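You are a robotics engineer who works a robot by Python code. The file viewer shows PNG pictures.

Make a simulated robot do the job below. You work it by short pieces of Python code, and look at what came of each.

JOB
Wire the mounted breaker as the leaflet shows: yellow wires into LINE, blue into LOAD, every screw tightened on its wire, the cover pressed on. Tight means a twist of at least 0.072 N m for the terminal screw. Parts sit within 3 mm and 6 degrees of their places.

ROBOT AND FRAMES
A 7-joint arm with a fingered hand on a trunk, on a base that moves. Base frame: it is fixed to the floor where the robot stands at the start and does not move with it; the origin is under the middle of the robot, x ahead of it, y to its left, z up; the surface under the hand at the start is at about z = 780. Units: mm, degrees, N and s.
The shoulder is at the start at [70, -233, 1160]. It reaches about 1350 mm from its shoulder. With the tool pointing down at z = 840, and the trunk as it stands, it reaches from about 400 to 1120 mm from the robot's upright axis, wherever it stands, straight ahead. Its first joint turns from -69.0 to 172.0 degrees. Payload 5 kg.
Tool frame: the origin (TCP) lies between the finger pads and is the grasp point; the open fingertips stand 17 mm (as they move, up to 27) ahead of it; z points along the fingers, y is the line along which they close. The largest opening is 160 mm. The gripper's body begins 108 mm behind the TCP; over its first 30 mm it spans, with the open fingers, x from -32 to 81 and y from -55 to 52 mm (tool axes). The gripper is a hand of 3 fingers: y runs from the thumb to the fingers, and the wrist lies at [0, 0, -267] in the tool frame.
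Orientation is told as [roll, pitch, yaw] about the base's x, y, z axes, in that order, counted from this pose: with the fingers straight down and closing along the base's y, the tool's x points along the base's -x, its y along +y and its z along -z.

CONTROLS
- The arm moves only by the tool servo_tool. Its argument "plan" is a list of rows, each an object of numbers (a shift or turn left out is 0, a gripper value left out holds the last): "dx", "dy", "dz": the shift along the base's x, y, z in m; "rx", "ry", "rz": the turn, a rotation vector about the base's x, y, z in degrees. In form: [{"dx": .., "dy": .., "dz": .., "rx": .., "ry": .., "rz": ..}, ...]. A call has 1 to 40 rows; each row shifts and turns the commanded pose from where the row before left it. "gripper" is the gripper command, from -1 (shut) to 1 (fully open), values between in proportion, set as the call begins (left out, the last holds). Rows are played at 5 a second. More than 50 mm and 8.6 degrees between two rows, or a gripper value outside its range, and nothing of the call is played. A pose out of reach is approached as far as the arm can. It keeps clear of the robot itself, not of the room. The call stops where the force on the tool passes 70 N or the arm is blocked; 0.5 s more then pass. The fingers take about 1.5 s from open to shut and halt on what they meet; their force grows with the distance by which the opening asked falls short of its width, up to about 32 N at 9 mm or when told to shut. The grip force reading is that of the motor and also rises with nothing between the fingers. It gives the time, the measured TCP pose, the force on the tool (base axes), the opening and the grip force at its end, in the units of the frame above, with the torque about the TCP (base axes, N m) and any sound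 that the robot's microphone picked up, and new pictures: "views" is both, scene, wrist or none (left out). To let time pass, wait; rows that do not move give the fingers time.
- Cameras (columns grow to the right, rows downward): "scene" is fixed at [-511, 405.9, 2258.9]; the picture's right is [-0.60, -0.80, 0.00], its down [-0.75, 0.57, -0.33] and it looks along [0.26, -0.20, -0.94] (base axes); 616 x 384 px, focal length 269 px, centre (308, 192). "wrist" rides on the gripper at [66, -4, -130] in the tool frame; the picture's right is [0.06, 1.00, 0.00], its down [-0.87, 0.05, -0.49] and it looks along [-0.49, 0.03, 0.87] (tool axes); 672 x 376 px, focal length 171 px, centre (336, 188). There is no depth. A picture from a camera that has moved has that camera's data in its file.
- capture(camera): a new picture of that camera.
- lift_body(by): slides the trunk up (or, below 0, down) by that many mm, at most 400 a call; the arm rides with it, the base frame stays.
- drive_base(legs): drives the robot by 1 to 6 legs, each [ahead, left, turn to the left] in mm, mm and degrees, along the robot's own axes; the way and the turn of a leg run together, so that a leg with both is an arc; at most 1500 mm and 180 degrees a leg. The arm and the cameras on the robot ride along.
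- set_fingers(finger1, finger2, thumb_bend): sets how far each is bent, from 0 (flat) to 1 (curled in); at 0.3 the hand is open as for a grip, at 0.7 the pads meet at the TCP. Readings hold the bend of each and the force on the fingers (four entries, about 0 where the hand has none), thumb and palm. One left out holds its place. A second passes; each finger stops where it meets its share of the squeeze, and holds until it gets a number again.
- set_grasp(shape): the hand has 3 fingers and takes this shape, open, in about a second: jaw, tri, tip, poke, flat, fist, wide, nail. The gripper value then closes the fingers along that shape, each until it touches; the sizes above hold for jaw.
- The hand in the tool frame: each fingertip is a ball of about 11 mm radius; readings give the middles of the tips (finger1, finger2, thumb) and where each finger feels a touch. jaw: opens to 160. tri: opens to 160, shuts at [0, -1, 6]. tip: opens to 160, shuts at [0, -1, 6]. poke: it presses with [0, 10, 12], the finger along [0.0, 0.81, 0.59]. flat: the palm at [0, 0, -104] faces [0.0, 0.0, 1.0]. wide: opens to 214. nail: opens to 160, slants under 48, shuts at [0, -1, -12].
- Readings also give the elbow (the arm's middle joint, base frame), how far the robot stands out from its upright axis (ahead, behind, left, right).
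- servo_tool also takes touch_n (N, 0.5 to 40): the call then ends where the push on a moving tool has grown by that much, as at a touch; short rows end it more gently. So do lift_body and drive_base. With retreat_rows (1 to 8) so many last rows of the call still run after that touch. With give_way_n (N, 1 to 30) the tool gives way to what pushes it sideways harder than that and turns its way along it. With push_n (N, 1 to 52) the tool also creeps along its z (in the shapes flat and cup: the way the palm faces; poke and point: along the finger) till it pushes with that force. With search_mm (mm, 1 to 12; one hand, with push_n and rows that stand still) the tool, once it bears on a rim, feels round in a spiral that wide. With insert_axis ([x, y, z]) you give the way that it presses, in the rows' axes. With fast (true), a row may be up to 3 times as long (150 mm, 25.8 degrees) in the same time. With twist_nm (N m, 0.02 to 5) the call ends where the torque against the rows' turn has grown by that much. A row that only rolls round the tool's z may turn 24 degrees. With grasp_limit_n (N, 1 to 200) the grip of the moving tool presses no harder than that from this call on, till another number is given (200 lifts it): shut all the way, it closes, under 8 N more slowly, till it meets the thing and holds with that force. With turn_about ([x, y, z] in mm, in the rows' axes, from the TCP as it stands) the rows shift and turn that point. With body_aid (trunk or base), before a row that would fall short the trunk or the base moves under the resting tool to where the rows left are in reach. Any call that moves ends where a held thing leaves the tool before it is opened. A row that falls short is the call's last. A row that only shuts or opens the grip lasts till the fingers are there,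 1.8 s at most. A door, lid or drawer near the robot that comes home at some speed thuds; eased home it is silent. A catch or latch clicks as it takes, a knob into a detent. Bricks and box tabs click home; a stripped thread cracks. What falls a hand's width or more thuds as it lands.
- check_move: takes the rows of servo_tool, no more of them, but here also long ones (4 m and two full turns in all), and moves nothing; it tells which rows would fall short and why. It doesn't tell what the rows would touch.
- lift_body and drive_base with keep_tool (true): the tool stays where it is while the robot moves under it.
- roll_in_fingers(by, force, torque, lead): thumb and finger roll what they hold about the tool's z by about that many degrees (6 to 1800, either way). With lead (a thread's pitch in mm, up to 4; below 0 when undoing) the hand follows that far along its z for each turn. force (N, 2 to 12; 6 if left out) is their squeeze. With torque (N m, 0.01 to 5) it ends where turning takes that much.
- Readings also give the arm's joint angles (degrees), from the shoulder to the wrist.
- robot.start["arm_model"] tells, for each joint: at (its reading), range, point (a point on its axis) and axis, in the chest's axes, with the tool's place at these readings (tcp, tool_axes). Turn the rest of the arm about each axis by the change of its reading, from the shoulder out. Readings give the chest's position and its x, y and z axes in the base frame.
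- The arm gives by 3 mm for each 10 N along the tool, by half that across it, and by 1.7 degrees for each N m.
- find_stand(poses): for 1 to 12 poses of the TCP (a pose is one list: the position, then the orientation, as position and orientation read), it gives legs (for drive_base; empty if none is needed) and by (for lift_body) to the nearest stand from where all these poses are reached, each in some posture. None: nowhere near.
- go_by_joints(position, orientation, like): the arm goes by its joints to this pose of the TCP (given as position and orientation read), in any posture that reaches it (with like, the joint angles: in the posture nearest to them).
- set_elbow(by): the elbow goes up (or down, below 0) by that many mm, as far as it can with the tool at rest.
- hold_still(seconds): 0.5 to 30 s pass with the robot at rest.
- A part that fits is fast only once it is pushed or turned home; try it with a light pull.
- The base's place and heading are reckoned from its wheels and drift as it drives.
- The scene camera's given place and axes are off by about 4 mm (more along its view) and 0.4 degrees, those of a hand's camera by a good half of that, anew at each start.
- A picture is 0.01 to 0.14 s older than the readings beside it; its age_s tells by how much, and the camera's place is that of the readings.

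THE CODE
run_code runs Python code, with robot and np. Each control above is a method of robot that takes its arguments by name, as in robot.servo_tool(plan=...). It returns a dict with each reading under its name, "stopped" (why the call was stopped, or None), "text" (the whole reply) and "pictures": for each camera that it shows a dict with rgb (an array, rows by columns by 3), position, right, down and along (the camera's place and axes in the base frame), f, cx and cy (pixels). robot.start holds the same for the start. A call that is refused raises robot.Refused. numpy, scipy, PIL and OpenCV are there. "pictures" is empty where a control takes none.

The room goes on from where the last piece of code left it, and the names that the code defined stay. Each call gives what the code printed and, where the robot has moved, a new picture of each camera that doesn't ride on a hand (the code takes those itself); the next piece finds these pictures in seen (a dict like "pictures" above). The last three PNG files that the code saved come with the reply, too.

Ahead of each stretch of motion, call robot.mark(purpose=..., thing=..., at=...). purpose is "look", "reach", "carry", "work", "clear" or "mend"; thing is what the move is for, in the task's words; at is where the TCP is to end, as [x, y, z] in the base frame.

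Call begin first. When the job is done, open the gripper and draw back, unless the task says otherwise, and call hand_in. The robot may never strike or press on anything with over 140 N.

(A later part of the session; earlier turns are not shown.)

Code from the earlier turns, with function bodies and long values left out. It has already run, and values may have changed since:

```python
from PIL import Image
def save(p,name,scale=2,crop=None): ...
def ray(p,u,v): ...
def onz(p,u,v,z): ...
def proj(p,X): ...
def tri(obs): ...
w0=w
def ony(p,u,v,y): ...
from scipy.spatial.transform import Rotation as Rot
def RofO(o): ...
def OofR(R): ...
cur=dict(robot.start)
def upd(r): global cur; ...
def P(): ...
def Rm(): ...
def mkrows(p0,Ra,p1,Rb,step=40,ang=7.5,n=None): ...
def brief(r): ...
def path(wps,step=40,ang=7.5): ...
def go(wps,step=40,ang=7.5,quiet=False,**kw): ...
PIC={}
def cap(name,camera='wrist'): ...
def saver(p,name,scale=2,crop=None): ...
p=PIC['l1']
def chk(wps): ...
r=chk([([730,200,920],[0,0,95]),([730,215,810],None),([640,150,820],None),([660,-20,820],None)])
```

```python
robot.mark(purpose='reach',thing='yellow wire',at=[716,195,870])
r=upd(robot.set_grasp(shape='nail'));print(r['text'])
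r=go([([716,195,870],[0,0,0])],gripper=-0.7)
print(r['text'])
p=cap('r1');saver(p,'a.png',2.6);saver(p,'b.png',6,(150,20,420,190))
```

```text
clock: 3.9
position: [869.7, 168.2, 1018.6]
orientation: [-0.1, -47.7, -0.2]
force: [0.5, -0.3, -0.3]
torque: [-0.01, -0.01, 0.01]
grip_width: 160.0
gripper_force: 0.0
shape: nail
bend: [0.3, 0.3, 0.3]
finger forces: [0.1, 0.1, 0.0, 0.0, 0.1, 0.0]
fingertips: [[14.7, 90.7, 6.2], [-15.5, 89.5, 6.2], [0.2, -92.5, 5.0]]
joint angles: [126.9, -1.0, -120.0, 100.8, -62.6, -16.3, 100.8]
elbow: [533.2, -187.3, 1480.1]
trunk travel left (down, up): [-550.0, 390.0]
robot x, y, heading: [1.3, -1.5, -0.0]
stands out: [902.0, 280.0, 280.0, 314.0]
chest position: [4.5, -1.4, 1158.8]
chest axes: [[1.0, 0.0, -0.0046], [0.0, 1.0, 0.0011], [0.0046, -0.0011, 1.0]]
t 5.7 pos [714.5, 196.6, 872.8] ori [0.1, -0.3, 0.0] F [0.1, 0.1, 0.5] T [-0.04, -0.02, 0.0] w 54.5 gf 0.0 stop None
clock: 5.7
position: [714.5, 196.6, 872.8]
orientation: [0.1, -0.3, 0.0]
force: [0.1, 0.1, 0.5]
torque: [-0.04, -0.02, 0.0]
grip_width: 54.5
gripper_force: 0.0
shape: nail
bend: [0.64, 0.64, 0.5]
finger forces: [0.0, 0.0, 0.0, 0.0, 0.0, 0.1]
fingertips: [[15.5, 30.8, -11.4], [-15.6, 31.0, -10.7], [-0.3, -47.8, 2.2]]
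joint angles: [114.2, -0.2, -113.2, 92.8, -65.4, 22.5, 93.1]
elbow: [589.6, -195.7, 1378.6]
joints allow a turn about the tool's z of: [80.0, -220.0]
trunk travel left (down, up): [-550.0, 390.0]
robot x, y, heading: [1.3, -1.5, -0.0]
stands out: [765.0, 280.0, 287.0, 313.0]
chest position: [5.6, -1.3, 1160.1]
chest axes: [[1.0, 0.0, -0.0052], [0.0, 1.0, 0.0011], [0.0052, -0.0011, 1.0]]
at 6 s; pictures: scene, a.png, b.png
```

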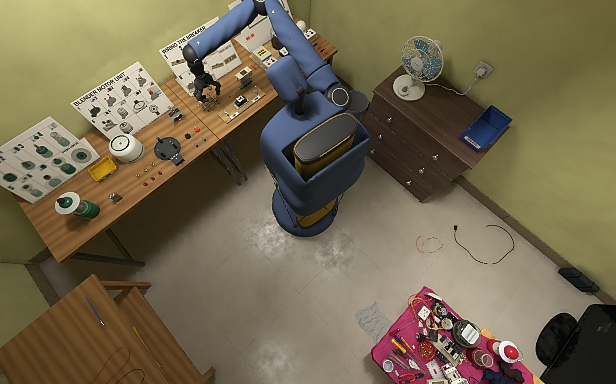

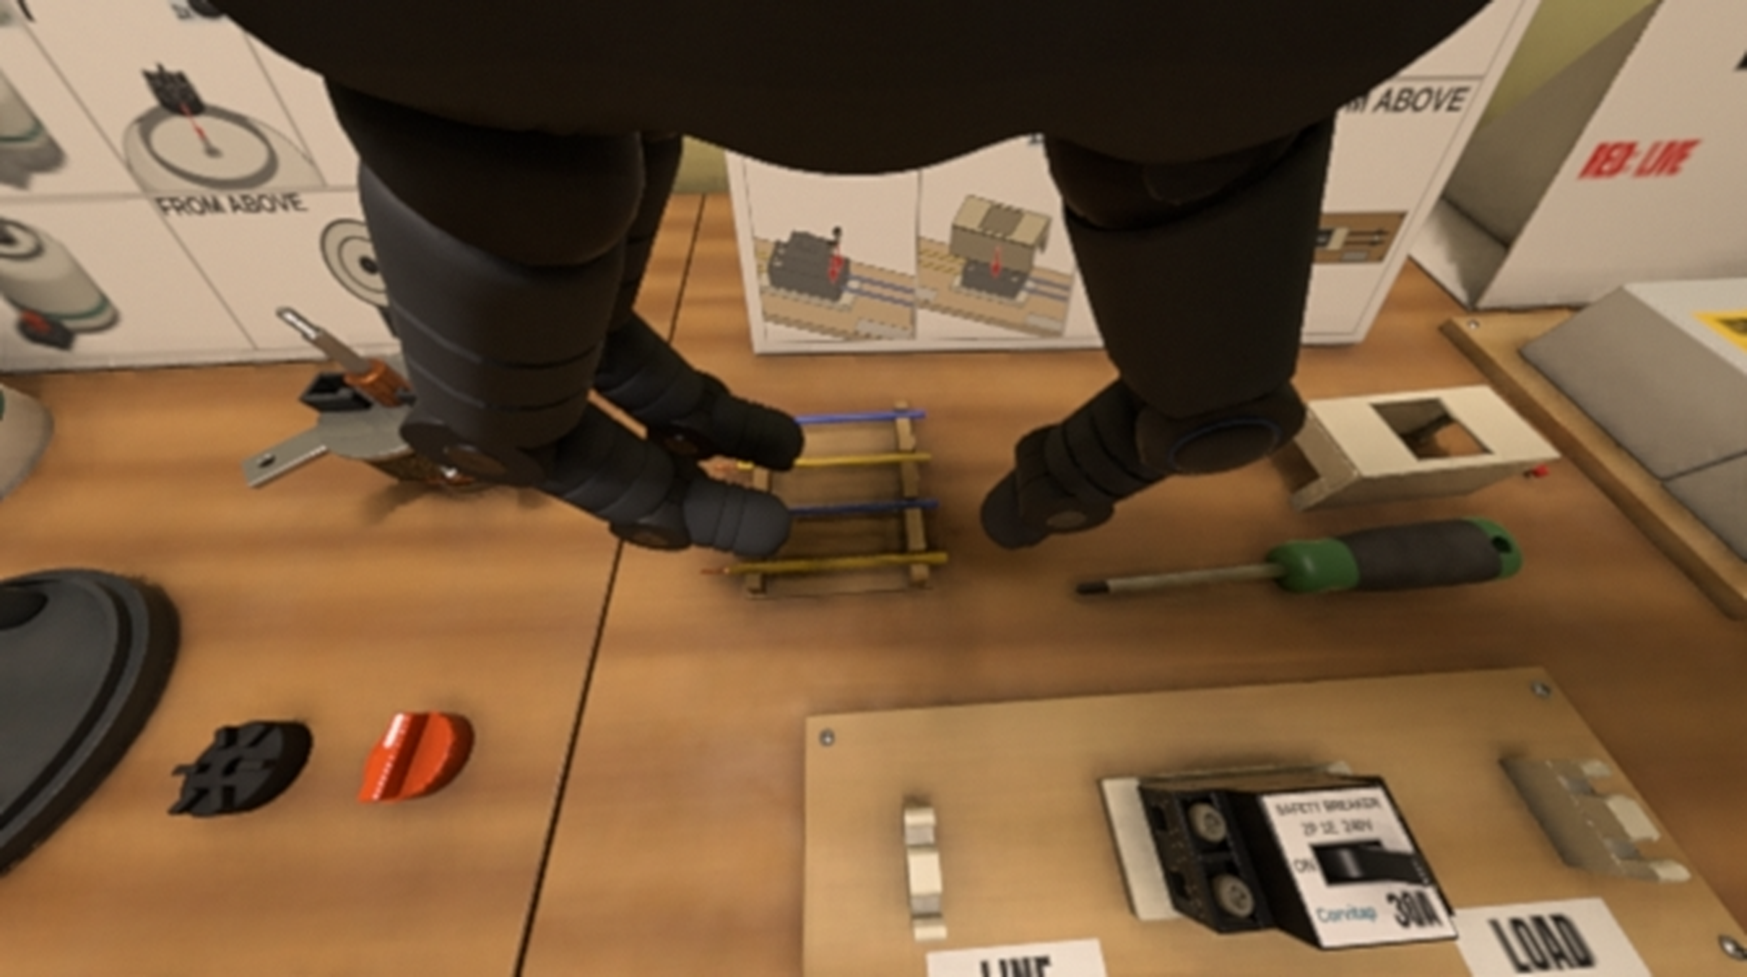

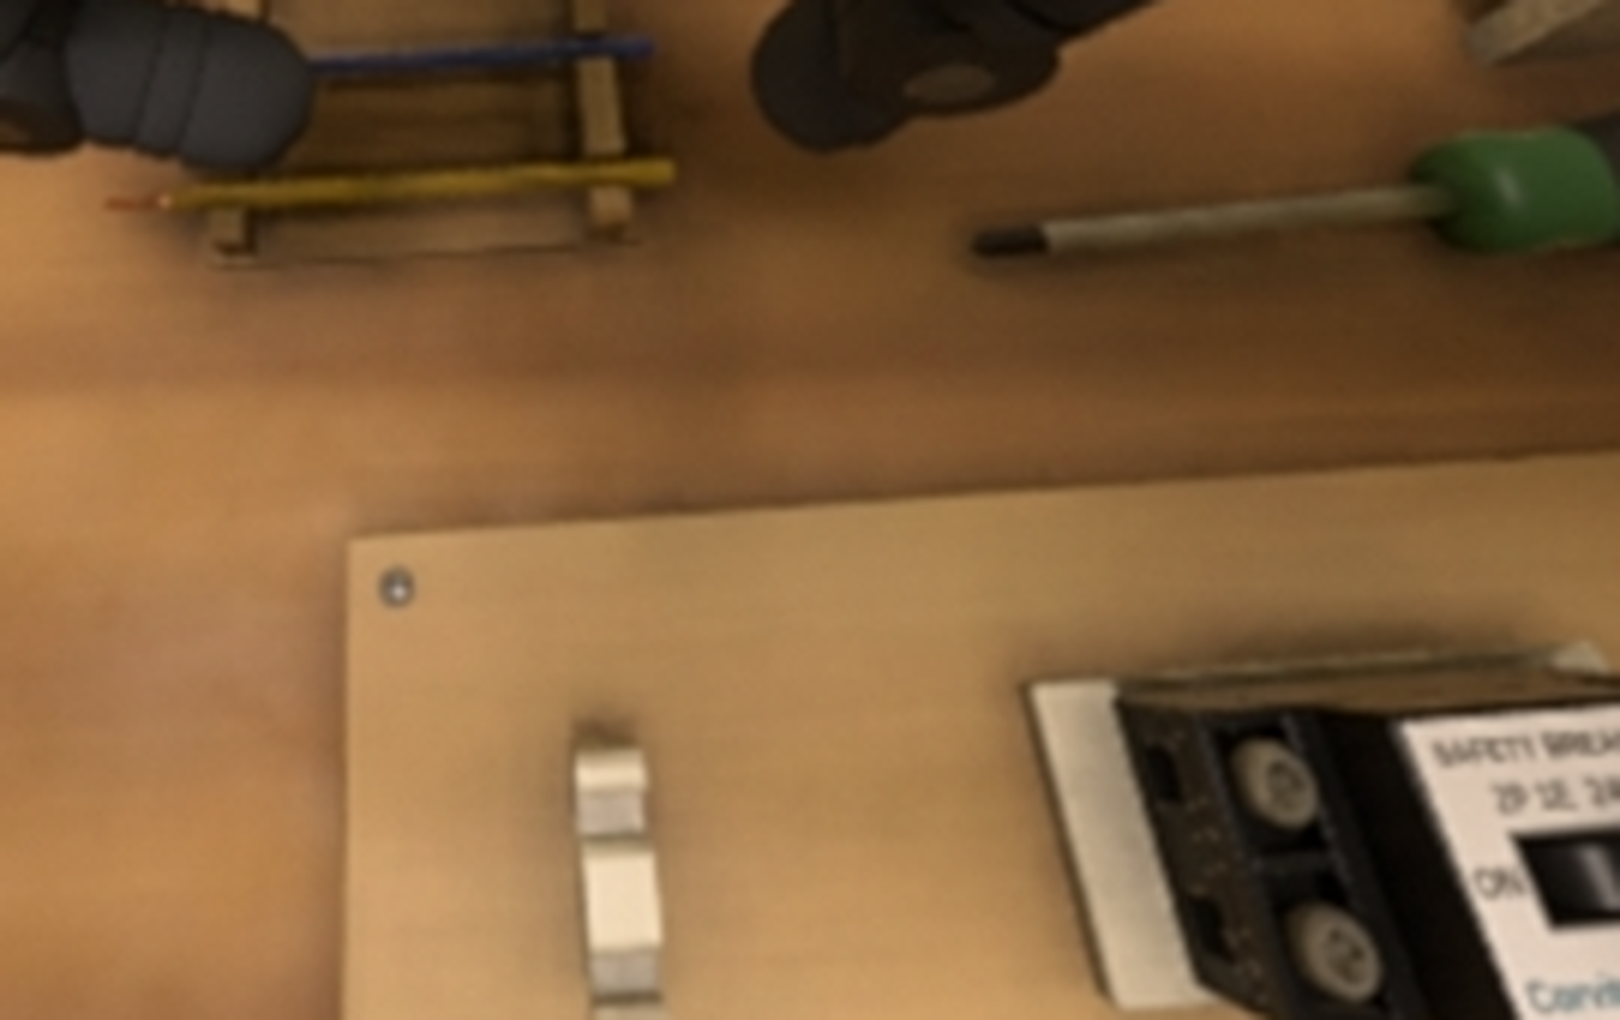

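```python
r=robot.capture(camera='wrist');print(r['text'])
def avgcap(name,n=4):
    ps=[robot.capture(camera='wrist')['pictures']['wrist'] for i in range(n)]
    p=dict(ps[-1]);p['rgb']=np.mean([q['rgb'].astype(float) for q in ps],0);p['tcp']=P();p['R']=Rm();PIC[name]=p;return p
from PIL import ImageDraw
def view(p,name,crop,scale=8,gamma=1.0,marks=(),grid=10,lines=()):
    a=np.asarray(p['rgb']).astype(float)[crop[1]:crop[3],crop[0]:crop[2]]
    a=np.clip(255*(a/255)**gamma,0,255).astype('uint8')
    im=Image.fromarray(a).resize((a.shape[1]*scale,a.shape[0]*scale),Image.BICUBIC);d=ImageDraw.Draw(im)
    for u in range((crop[0]//grid+1)*grid,crop[2],grid):
        x=(u-crop[0])*scale;d.line([x,0,x,8],fill=(0,255,255));d.text((x-8,10),str(u),fill=(0,255,255))
    for v in range((crop[1]//grid+1)*grid,crop[3],grid):
        y=(v-crop[1])*scale;d.line([0,y,8,y],fill=(0,255,255));d.text((10,y-5),str(v),fill=(0,255,255))
    for X in marks:
        u,v=proj(p,X) if len(X)==3 else X
        x=(u-crop[0])*scale;y=(v-crop[1])*scale
        d.line([x-5,y,x+5,y],fill=(255,0,255));d.line([x,y-5,x,y+5],fill=(255,0,255))
    for A,B in lines:
        a_=(proj(p,A)-crop[:2])*scale;b_=(proj(p,B)-crop[:2])*scale
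        d.line([*a_,*b_],fill=(0,255,0))
    im.save(name)
p=avgcap('r2')
print(p['position'],PIC['r1']['position'])
view(p,'a.png',(90,0,270,100),10,0.6)
view(p,'b.png',(260,120,460,240),9,0.7)
saver(p,'c.png',2.6)
```

```text
taken
[ 649.7  190.9 1003.2] [ 649.2  190.8 1003.4]
at 6 s; pictures: a.png, b.png, c.png
```

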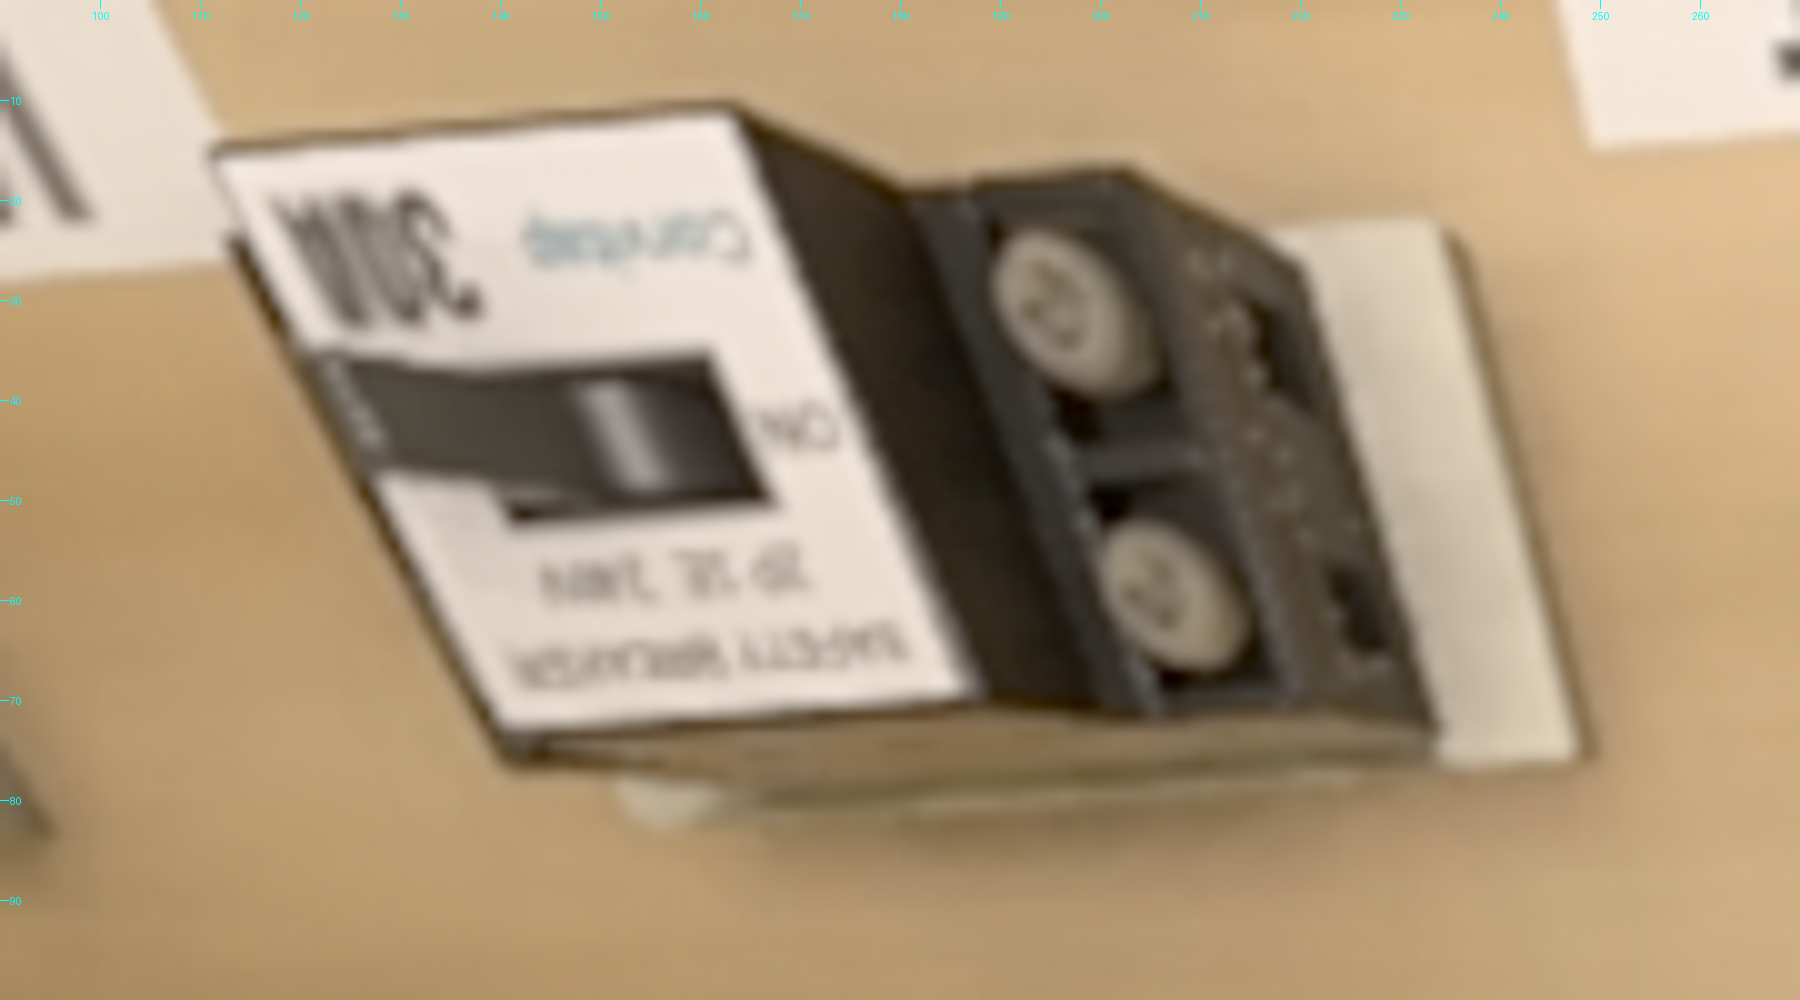

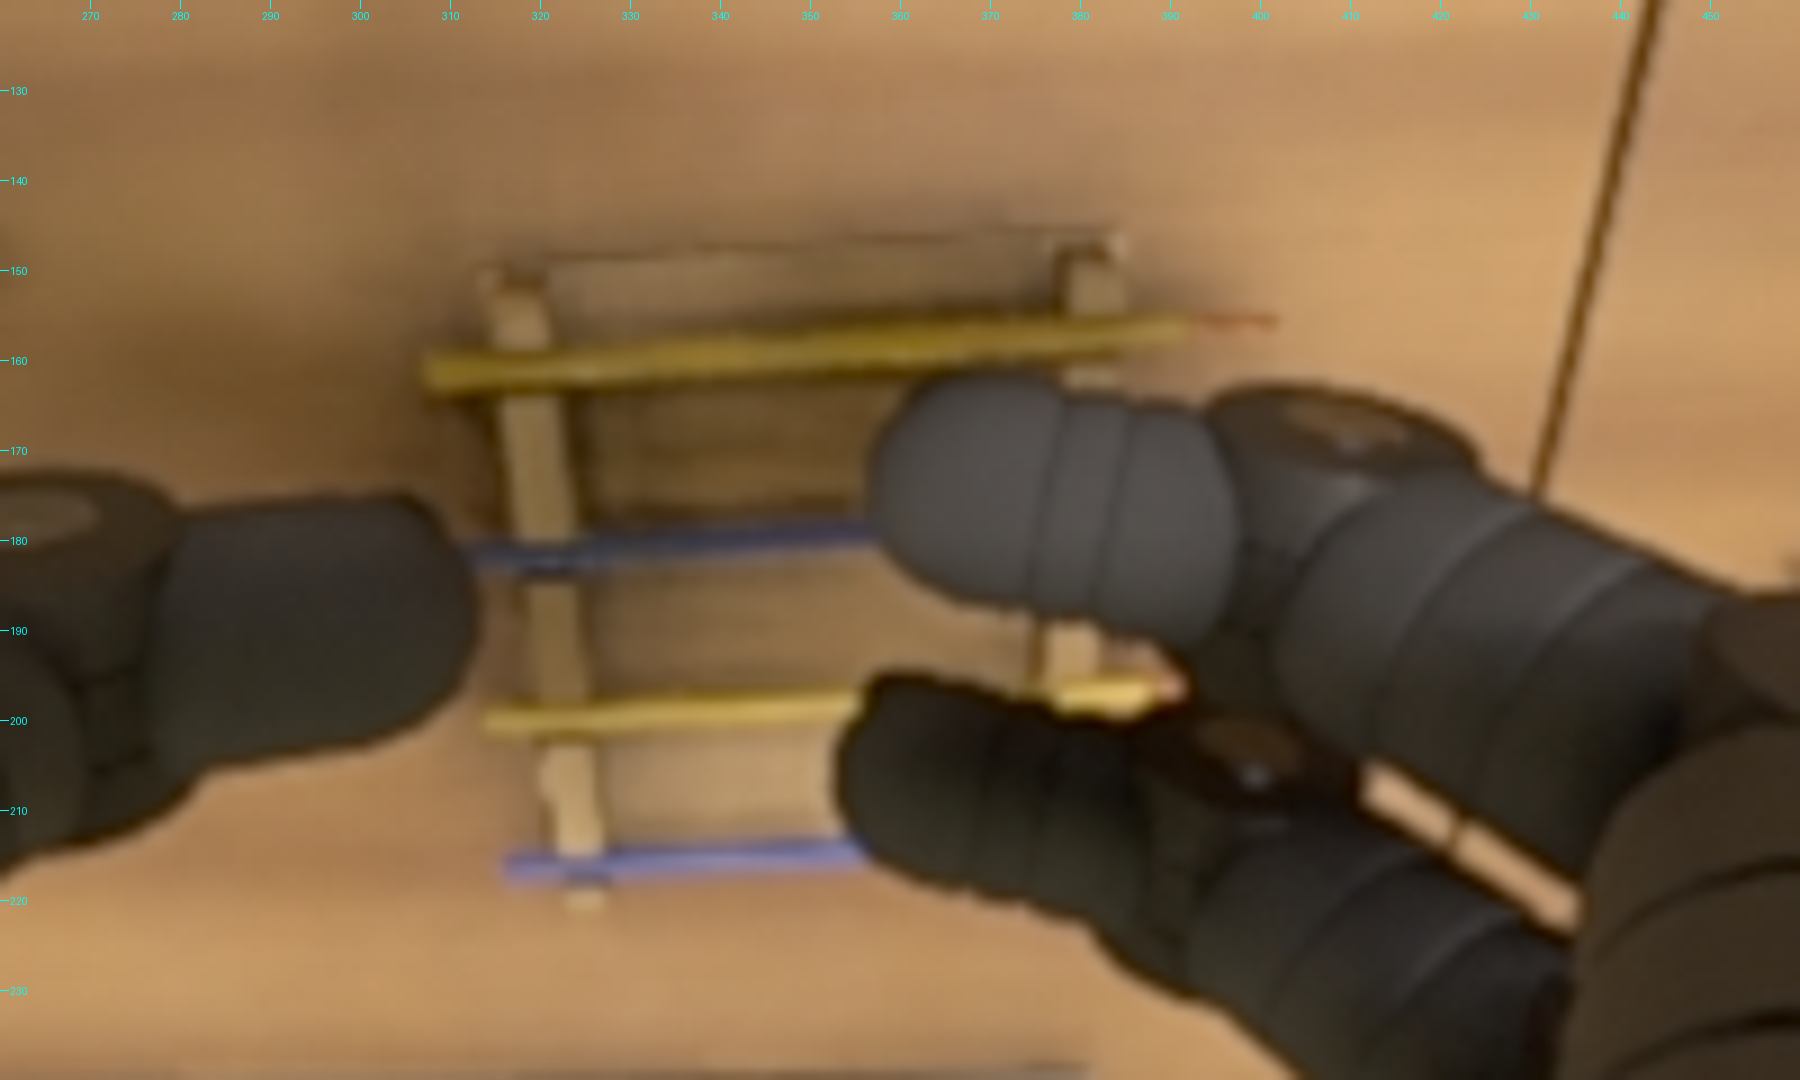

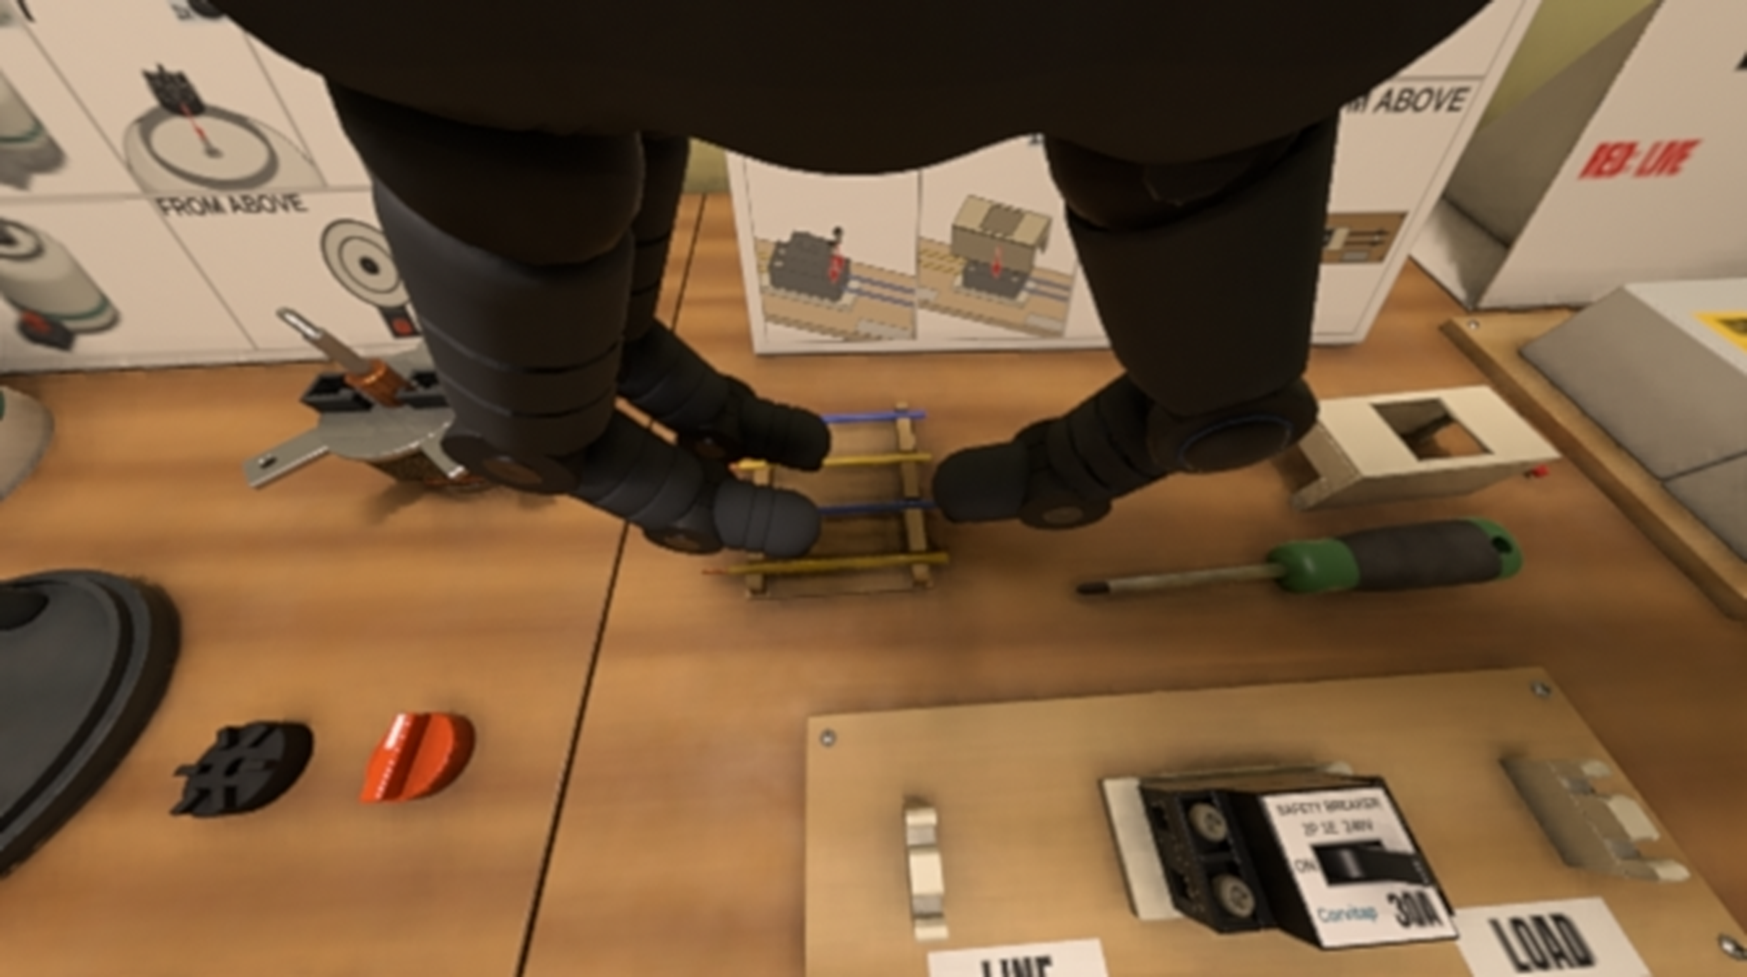

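```python
def toolcam(p):
    R=p['R'];t=p['tcp']
    return dict(position=R.T@(np.array(p['position'])-t),right=R.T@p['right'],down=R.T@p['down'],along=R.T@p['along'],f=p['f'],cx=p['cx'],cy=p['cy'])
w0['tcp']=np.array(robot.start['position']);w0['R']=RofO(robot.start['orientation'])
TC=toolcam(w0)
np.set_printoptions(precision=3,suppress=True);print(TC);np.set_printoptions(precision=1,suppress=True)
def onx(p,u,v,x):
    o,d=ray(p,u,v); return o+d*(x-o[0])/d[0]
def fl(x,y,s=2.6): return (672-x/s,376-y/s)
print('open thumb pip',onx(TC,*fl(1205,448),14),'dip',onx(TC,*fl(1178,527),12))
print('open f1 pip',onx(TC,*fl(490,464),29),'dip',onx(TC,*fl(548,537),27))
print('nail thumb pip',onx(TC,*fl(1235,448),14),'dip',onx(TC,*fl(1060,516),12))
print('nail f1 pip',onx(TC,*fl(513,468),29),'dip',onx(TC,*fl(678,542),27))
print('tips',onx(TC,300,189,0),onx(TC,370,174.5,15.3),onx(TC,365,206.5,-15.3))
print(proj(TC,[0,-92.5,5]),proj(TC,[15,90,6.5]))
view(w0,'a.png',(100,95,310,220),8,0.7)
view(PIC['r2'],'b.png',(0,0,380,170),5,0.8)
```

```text
{'position': array([  65.6,   -5.1, -130.4]), 'right': array([0.063, 0.998, 0.001]), 'down': array([-0.869,  0.055, -0.491]), 'along': array([-0.49 ,  0.03 ,  0.871]), 'f': 170.7, 'cx': 336.0, 'cy': 188.0}
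open thumb pip [ 14.  -64.4 -61.4] dip [ 12.  -82.  -23.8]
open f1 pip [ 29.   62.6 -66.6] dip [ 27.   78.5 -28.2]
nail thumb pip [ 14.  -69.6 -61.9] dip [ 12.  -50.4 -26.2]
nail f1 pip [ 29.   59.3 -65.6] dip [ 27.   44.9 -30.2]
tips [  0.  -28.3 -18.5] [ 15.3  22.6 -18.5] [-15.3  24.  -15.1]
[230.3 171.4] [442.6 167.1]
at 6 s; pictures: a.png, b.png
```

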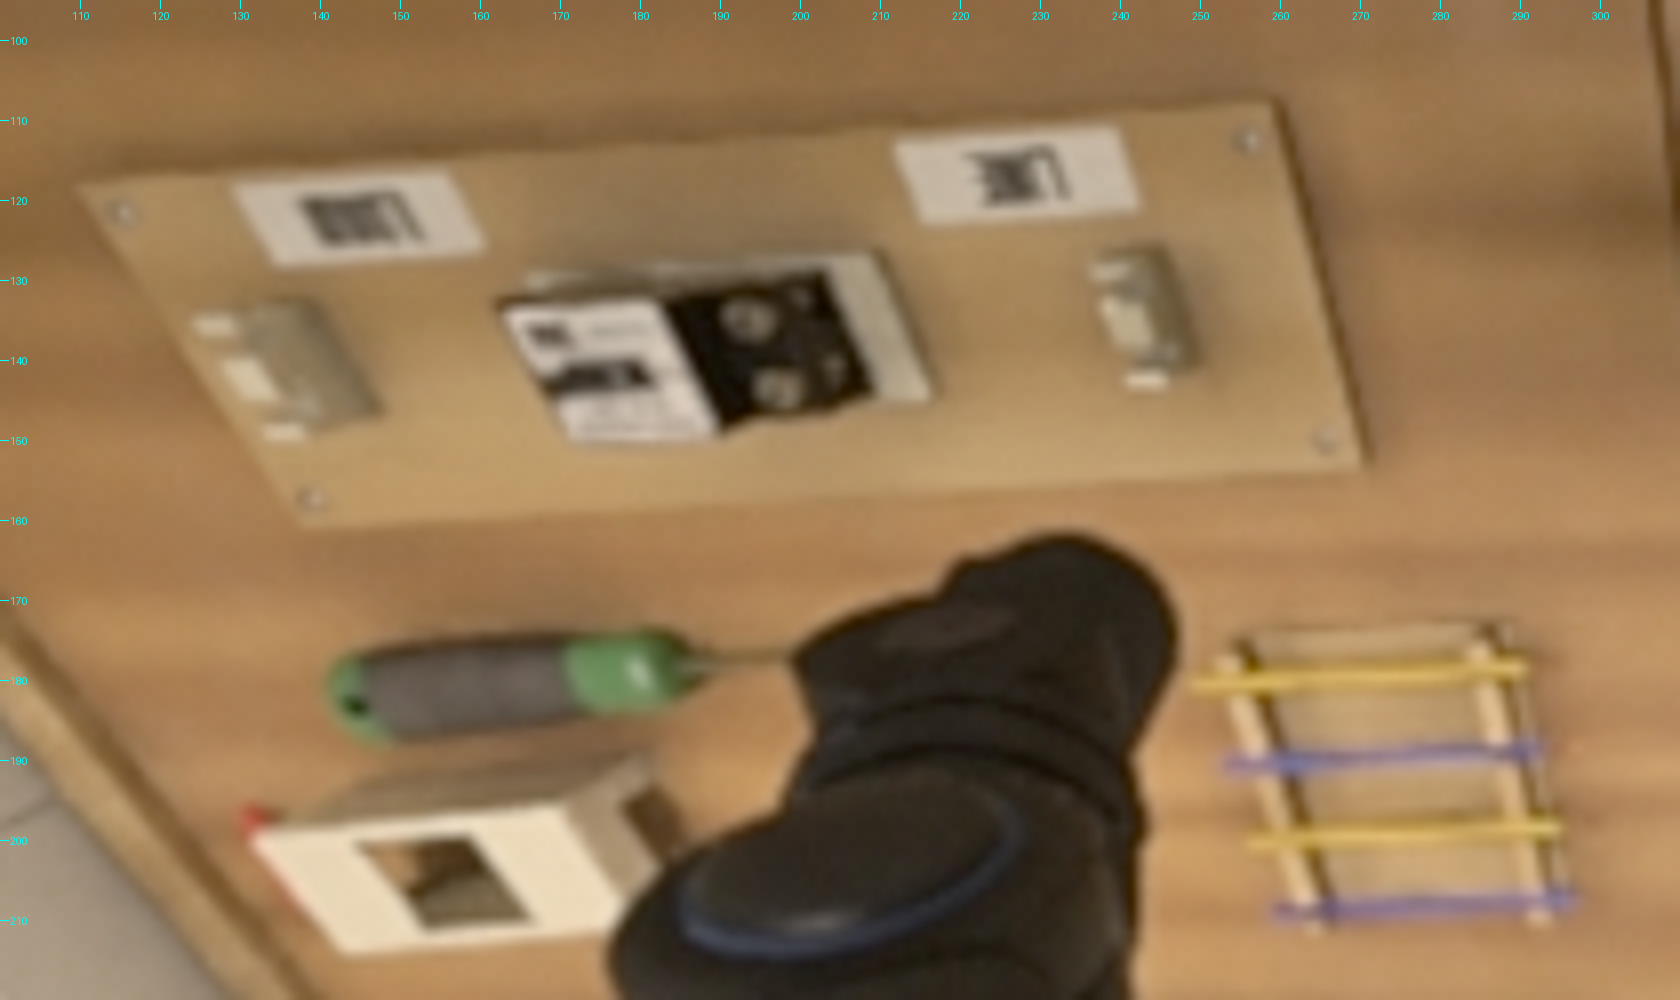

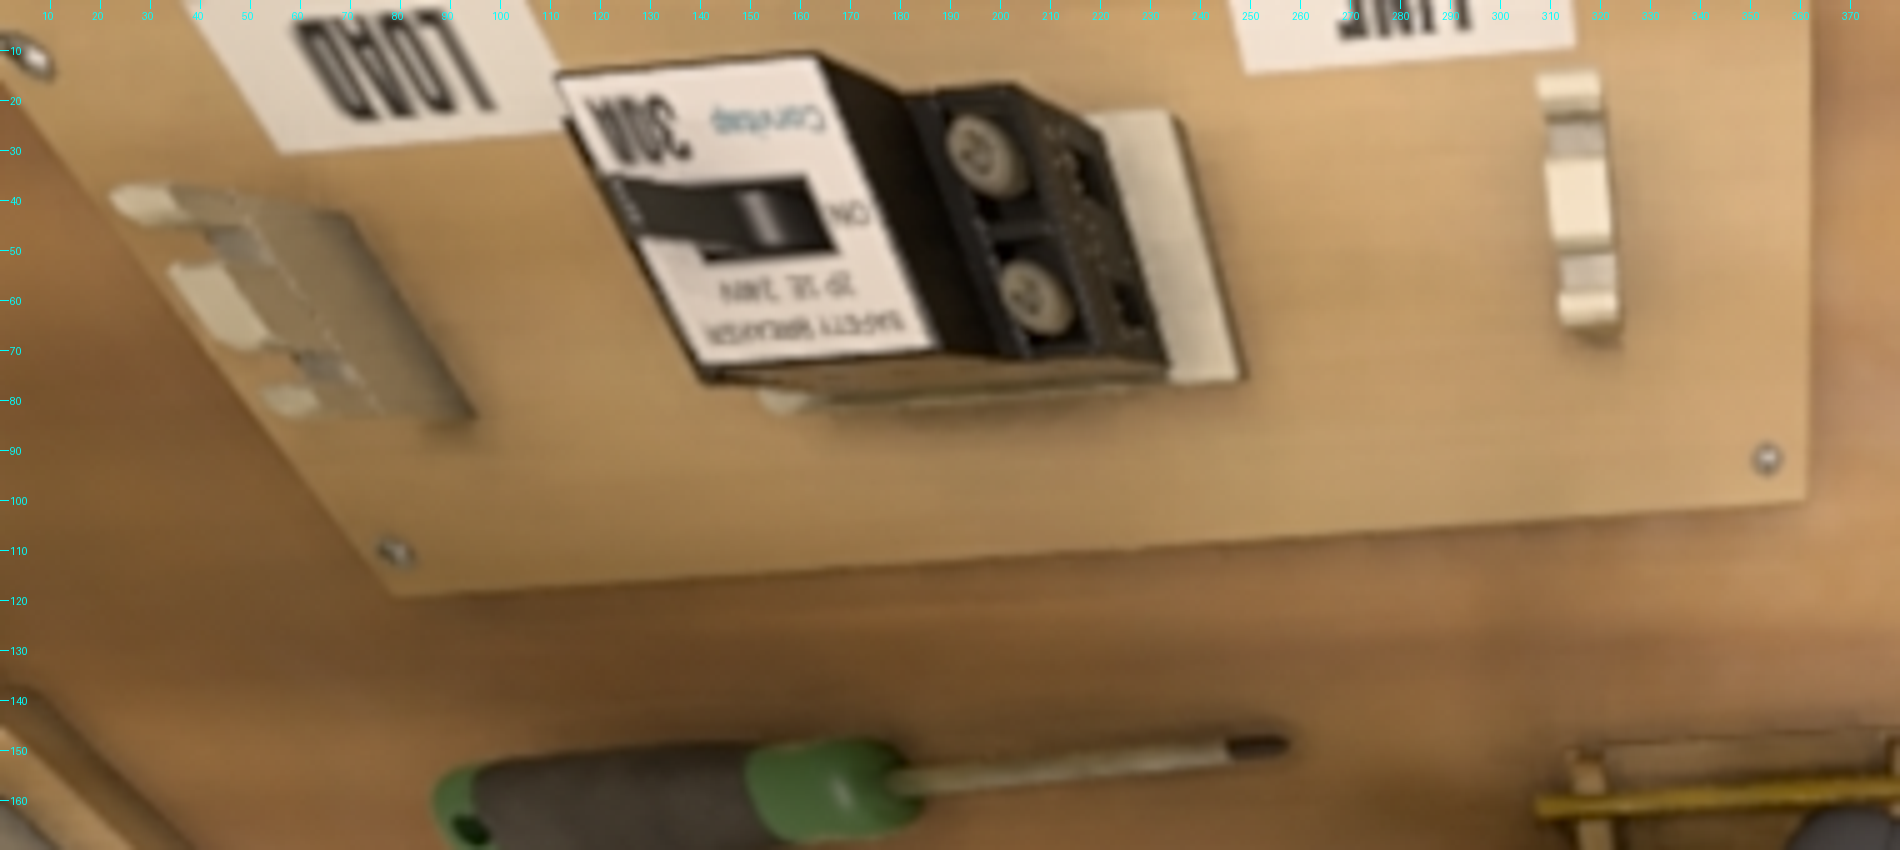

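```python
r2=PIC['r2']
M=dict(
 bsFL=((265.8,150.0),(353.4,91.5)), bsFR=((139,157.3),(79,110.3)), bsNR=((115.5,121.5),(6.5,11.5)),
 cFL=((270.2,153),(361,99.8)),
 labLINE1=((215.4,123),(249,14.8)),labLINE2=((242.4,121.3),(314.8,9.2)),labLOAD=((134.4,128.3),(56.2,30.8)),
 scrLn=((193,134.7),(195.3,30.3)),scrLf=((197.2,143.4),(205.6,59.2)),
 topNL=((182,132.2),(163.3,11.3)),topFL=((190,149),(188,69.2)),topFR=((171.3,150),(140.3,73)),topNR=((162.5,133),(111.3,15.3)),
 baseFL=((216.5,145.2),(248,75.8)),baseNL=((208.5,126.5),(233.7,22)),
 sadLn=((239,128.8),(313.6,17.5)),sadLm=((240.7,135.6),(315.6,40)),sadLf=((243.2,142.3),(317.7,62)),
 sadRn=((126.8,135.5),(28.5,40.5)),sadRm=((131.3,142.3),(43.5,61)),sadRf=((135.6,148.9),(57.8,80.3)),
 y1a=((248.8,180.6),(307,161.7)),y1b=((291,178.3),(392,156.1)),y2a=((256,200.5),(313.6,200.2)),b2a=((259,208.8),(316,216.6)),
 sdhole=((144.3,183),(94,165.5)),sdneck=((185,177.6),(178,156.3)),
)
for k,(a,b) in M.items(): print(k,*tri([(w0,*a),(r2,*b)]))
```

```text
bsFL [649.6 210.6 789.1] [array([-0.1, -0.1]), array([0.1, 0.3])]
bsFR [686.6 -95.9 792.1] [array([-0.1,  0.1]), array([ 0.4, -0.1])]
bsNR [ 606.2 -108.3  790.2] [array([-0.1,  0.1]), array([0.4, 0. ])]
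cFL [656.9 219.9 788.2] [array([0., 0.]), array([-0., -0.])]
labLINE1 [595.2 109.3 790.9] [array([-0.1, -0. ]), array([0.3, 0.3])]
labLINE2 [587.8 168.8 790.5] [array([-0.2, -0.1]), array([0.4, 0.5])]
labLOAD [617.5 -71.1 792.6] [array([0.1, 0. ]), array([-0.3,  0. ])]
scrLn [615.3  77.9 823.7] [array([-0.2, -0. ]), array([0.5, 0.2])]
scrLf [633.5  79.6 822.6] [array([-0.2, -0. ]), array([0.5, 0.2])]
topNL [608.6  66.6 835.3] [array([-0.4, -0. ]), array([1.3, 0.5])]
topFL [642.1  71.8 836.3] [array([-0.1,  0. ]), array([0.3, 0.1])]
topFR [647.1  31.6 835.7] [array([-0.,  0.]), array([0.1, 0. ])]
topNR [612.8  27.5 835. ] [array([-0.,  0.]), array([0.1, 0. ])]
baseFL [642.5 102.8 798.1] [array([-0.2, -0.1]), array([0.5, 0.4])]
baseNL [602.3  97.1 797.6] [array([0.1, 0. ]), array([-0.1, -0.1])]
sadLn [599.3 170.2 813.2] [array([-0.2, -0.1]), array([0.3, 0.5])]
sadLm [613.3 171.7 814.2] [array([0., 0.]), array([-0., -0.])]
sadLf [628.1 173.3 812.4] [array([0.1, 0.1]), array([-0.2, -0.2])]
sadRn [628.7 -71.8 814. ] [array([-0.2,  0.1]), array([ 0.7, -0.1])]
sadRm [642.8 -68.5 815.2] [array([-0.2,  0.1]), array([ 0.7, -0.1])]
sadRf [657.1 -66.2 815.5] [array([-0.2,  0.1]), array([ 0.6, -0.1])]
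y1a [730.9 159.2 796.5] [array([0., 0.]), array([ 0., -0.])]
y1b [717.8 267.  795. ] [array([-0. , -0.1]), array([0. , 0.3])]
y2a [791.  167.4 796. ] [array([ 0. , -0.3]), array([-0. ,  0.5])]
b2a [819.7 171.  796.3] [array([-0. ,  0.1]), array([ 0. , -0.2])]
sdhole [743.9 -88.7 814.8] [array([ 0.1, -0. ]), array([-0.1,  0.1])]
sdneck [735.3  -6.  791.8] [array([-0.3,  0.1]), array([ 0.6, -0.1])]
at 6 s; pictures: none, as the robot has not moved
```

```python
TH=np.radians(6.9);BC=np.array([628.0,51.0,0])
def setboard(th,c):
    global TH,BC,EX,EY,RB
    TH=np.radians(th);BC=np.array([c[0],c[1],0.]);EX=np.array([np.cos(TH),np.sin(TH),0]);EY=np.array([-np.sin(TH),np.cos(TH),0]);RB=np.column_stack([EX,EY,[0,0,1]])
setboard(6.9,(628,50.5))
def B(x,y,z): return BC+RB@np.array([x,y,z],float)
def toB(X): return RB.T@(np.array(X,float)-BC)
def onplane(p,u,v,X0,n):
    o,d=ray(p,u,v);return o+d*((np.array(X0)-o)@n)/(d@n)
for k,(a,b) in M.items(): print(k,toB(tri([(w0,*a),(r2,*b)])[0]))
print('foot',toB(onz(r2,220.8,27,798)),toB(onz(r2,233.7,73,798)))
fy=toB(onz(r2,233.7,73,798))[1]
for uv in [(202.8,16.5),(219,70.5),(213.5,29),(217.5,30),(221,40.5),(217,39),(222.5,56),(226.5,57),(229.5,66),(225,65)]:
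    print(uv,toB(onplane(r2,*uv,B(0,fy,0),EY)))
view(r2,'a.png',(185,10,250,85),16,0.45)
view(r2,'b.png',(60,130,280,250),8,0.8)
```

```text
bsFL [ 40.7 156.3 789.1]
bsFR [  40.6 -152.4  792.1]
bsNR [ -40.7 -155.   790.2]
cFL [ 49.  164.7 788.2]
labLINE1 [-25.5  62.4 790.9]
labLINE2 [-25.7 122.3 790.5]
labLOAD [ -25.  -119.5  792.6]
scrLn [ -9.4  28.7 823.7]
scrLf [  9.   28.3 822.6]
topNL [-17.3  18.3 835.3]
topFL [ 16.6  19.5 836.3]
topFR [ 16.7 -21.1 835.7]
topNR [-17.9 -21.  835. ]
baseFL [ 20.7  50.1 798.1]
baseNL [-19.9  49.4 797.6]
sadLn [-14.1 122.3 813.2]
sadLm [ -0.  122.  814.2]
sadLf [ 14.8 121.9 812.4]
sadRn [ -14.  -121.5  814. ]
sadRm [   0.4 -119.9  815.2]
sadRf [  14.9 -119.4  815.5]
y1a [115.2  95.5 796.5]
y1b [115.2 204.1 795. ]
y2a [175.8  96.4 796. ]
b2a [204.8  96.6 796.3]
sdhole [  98.3 -152.1  814.8]
sdneck [ 99.7 -69.  791.8]
foot [-17.2  36.8 798. ] [ 17.2  36.2 798. ]
(202.8, 16.5) [-17.9  36.2 820.5]
(219, 70.5) [ 17.2  36.2 822.8]
(213.5, 29) [-13.   36.2 810.4]
(217.5, 30) [-13.8  36.2 804.2]
(221, 40.5) [ -6.8  36.2 803.6]
(217, 39) [ -6.6  36.2 809.7]
(222.5, 56) [  5.2  36.2 809.4]
(226.5, 57) [  5.   36.2 802.7]
(229.5, 66) [ 11.9  36.2 802.2]
(225, 65) [ 11.9  36.2 809.9]
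at 6 s; pictures: a.png, b.png
```

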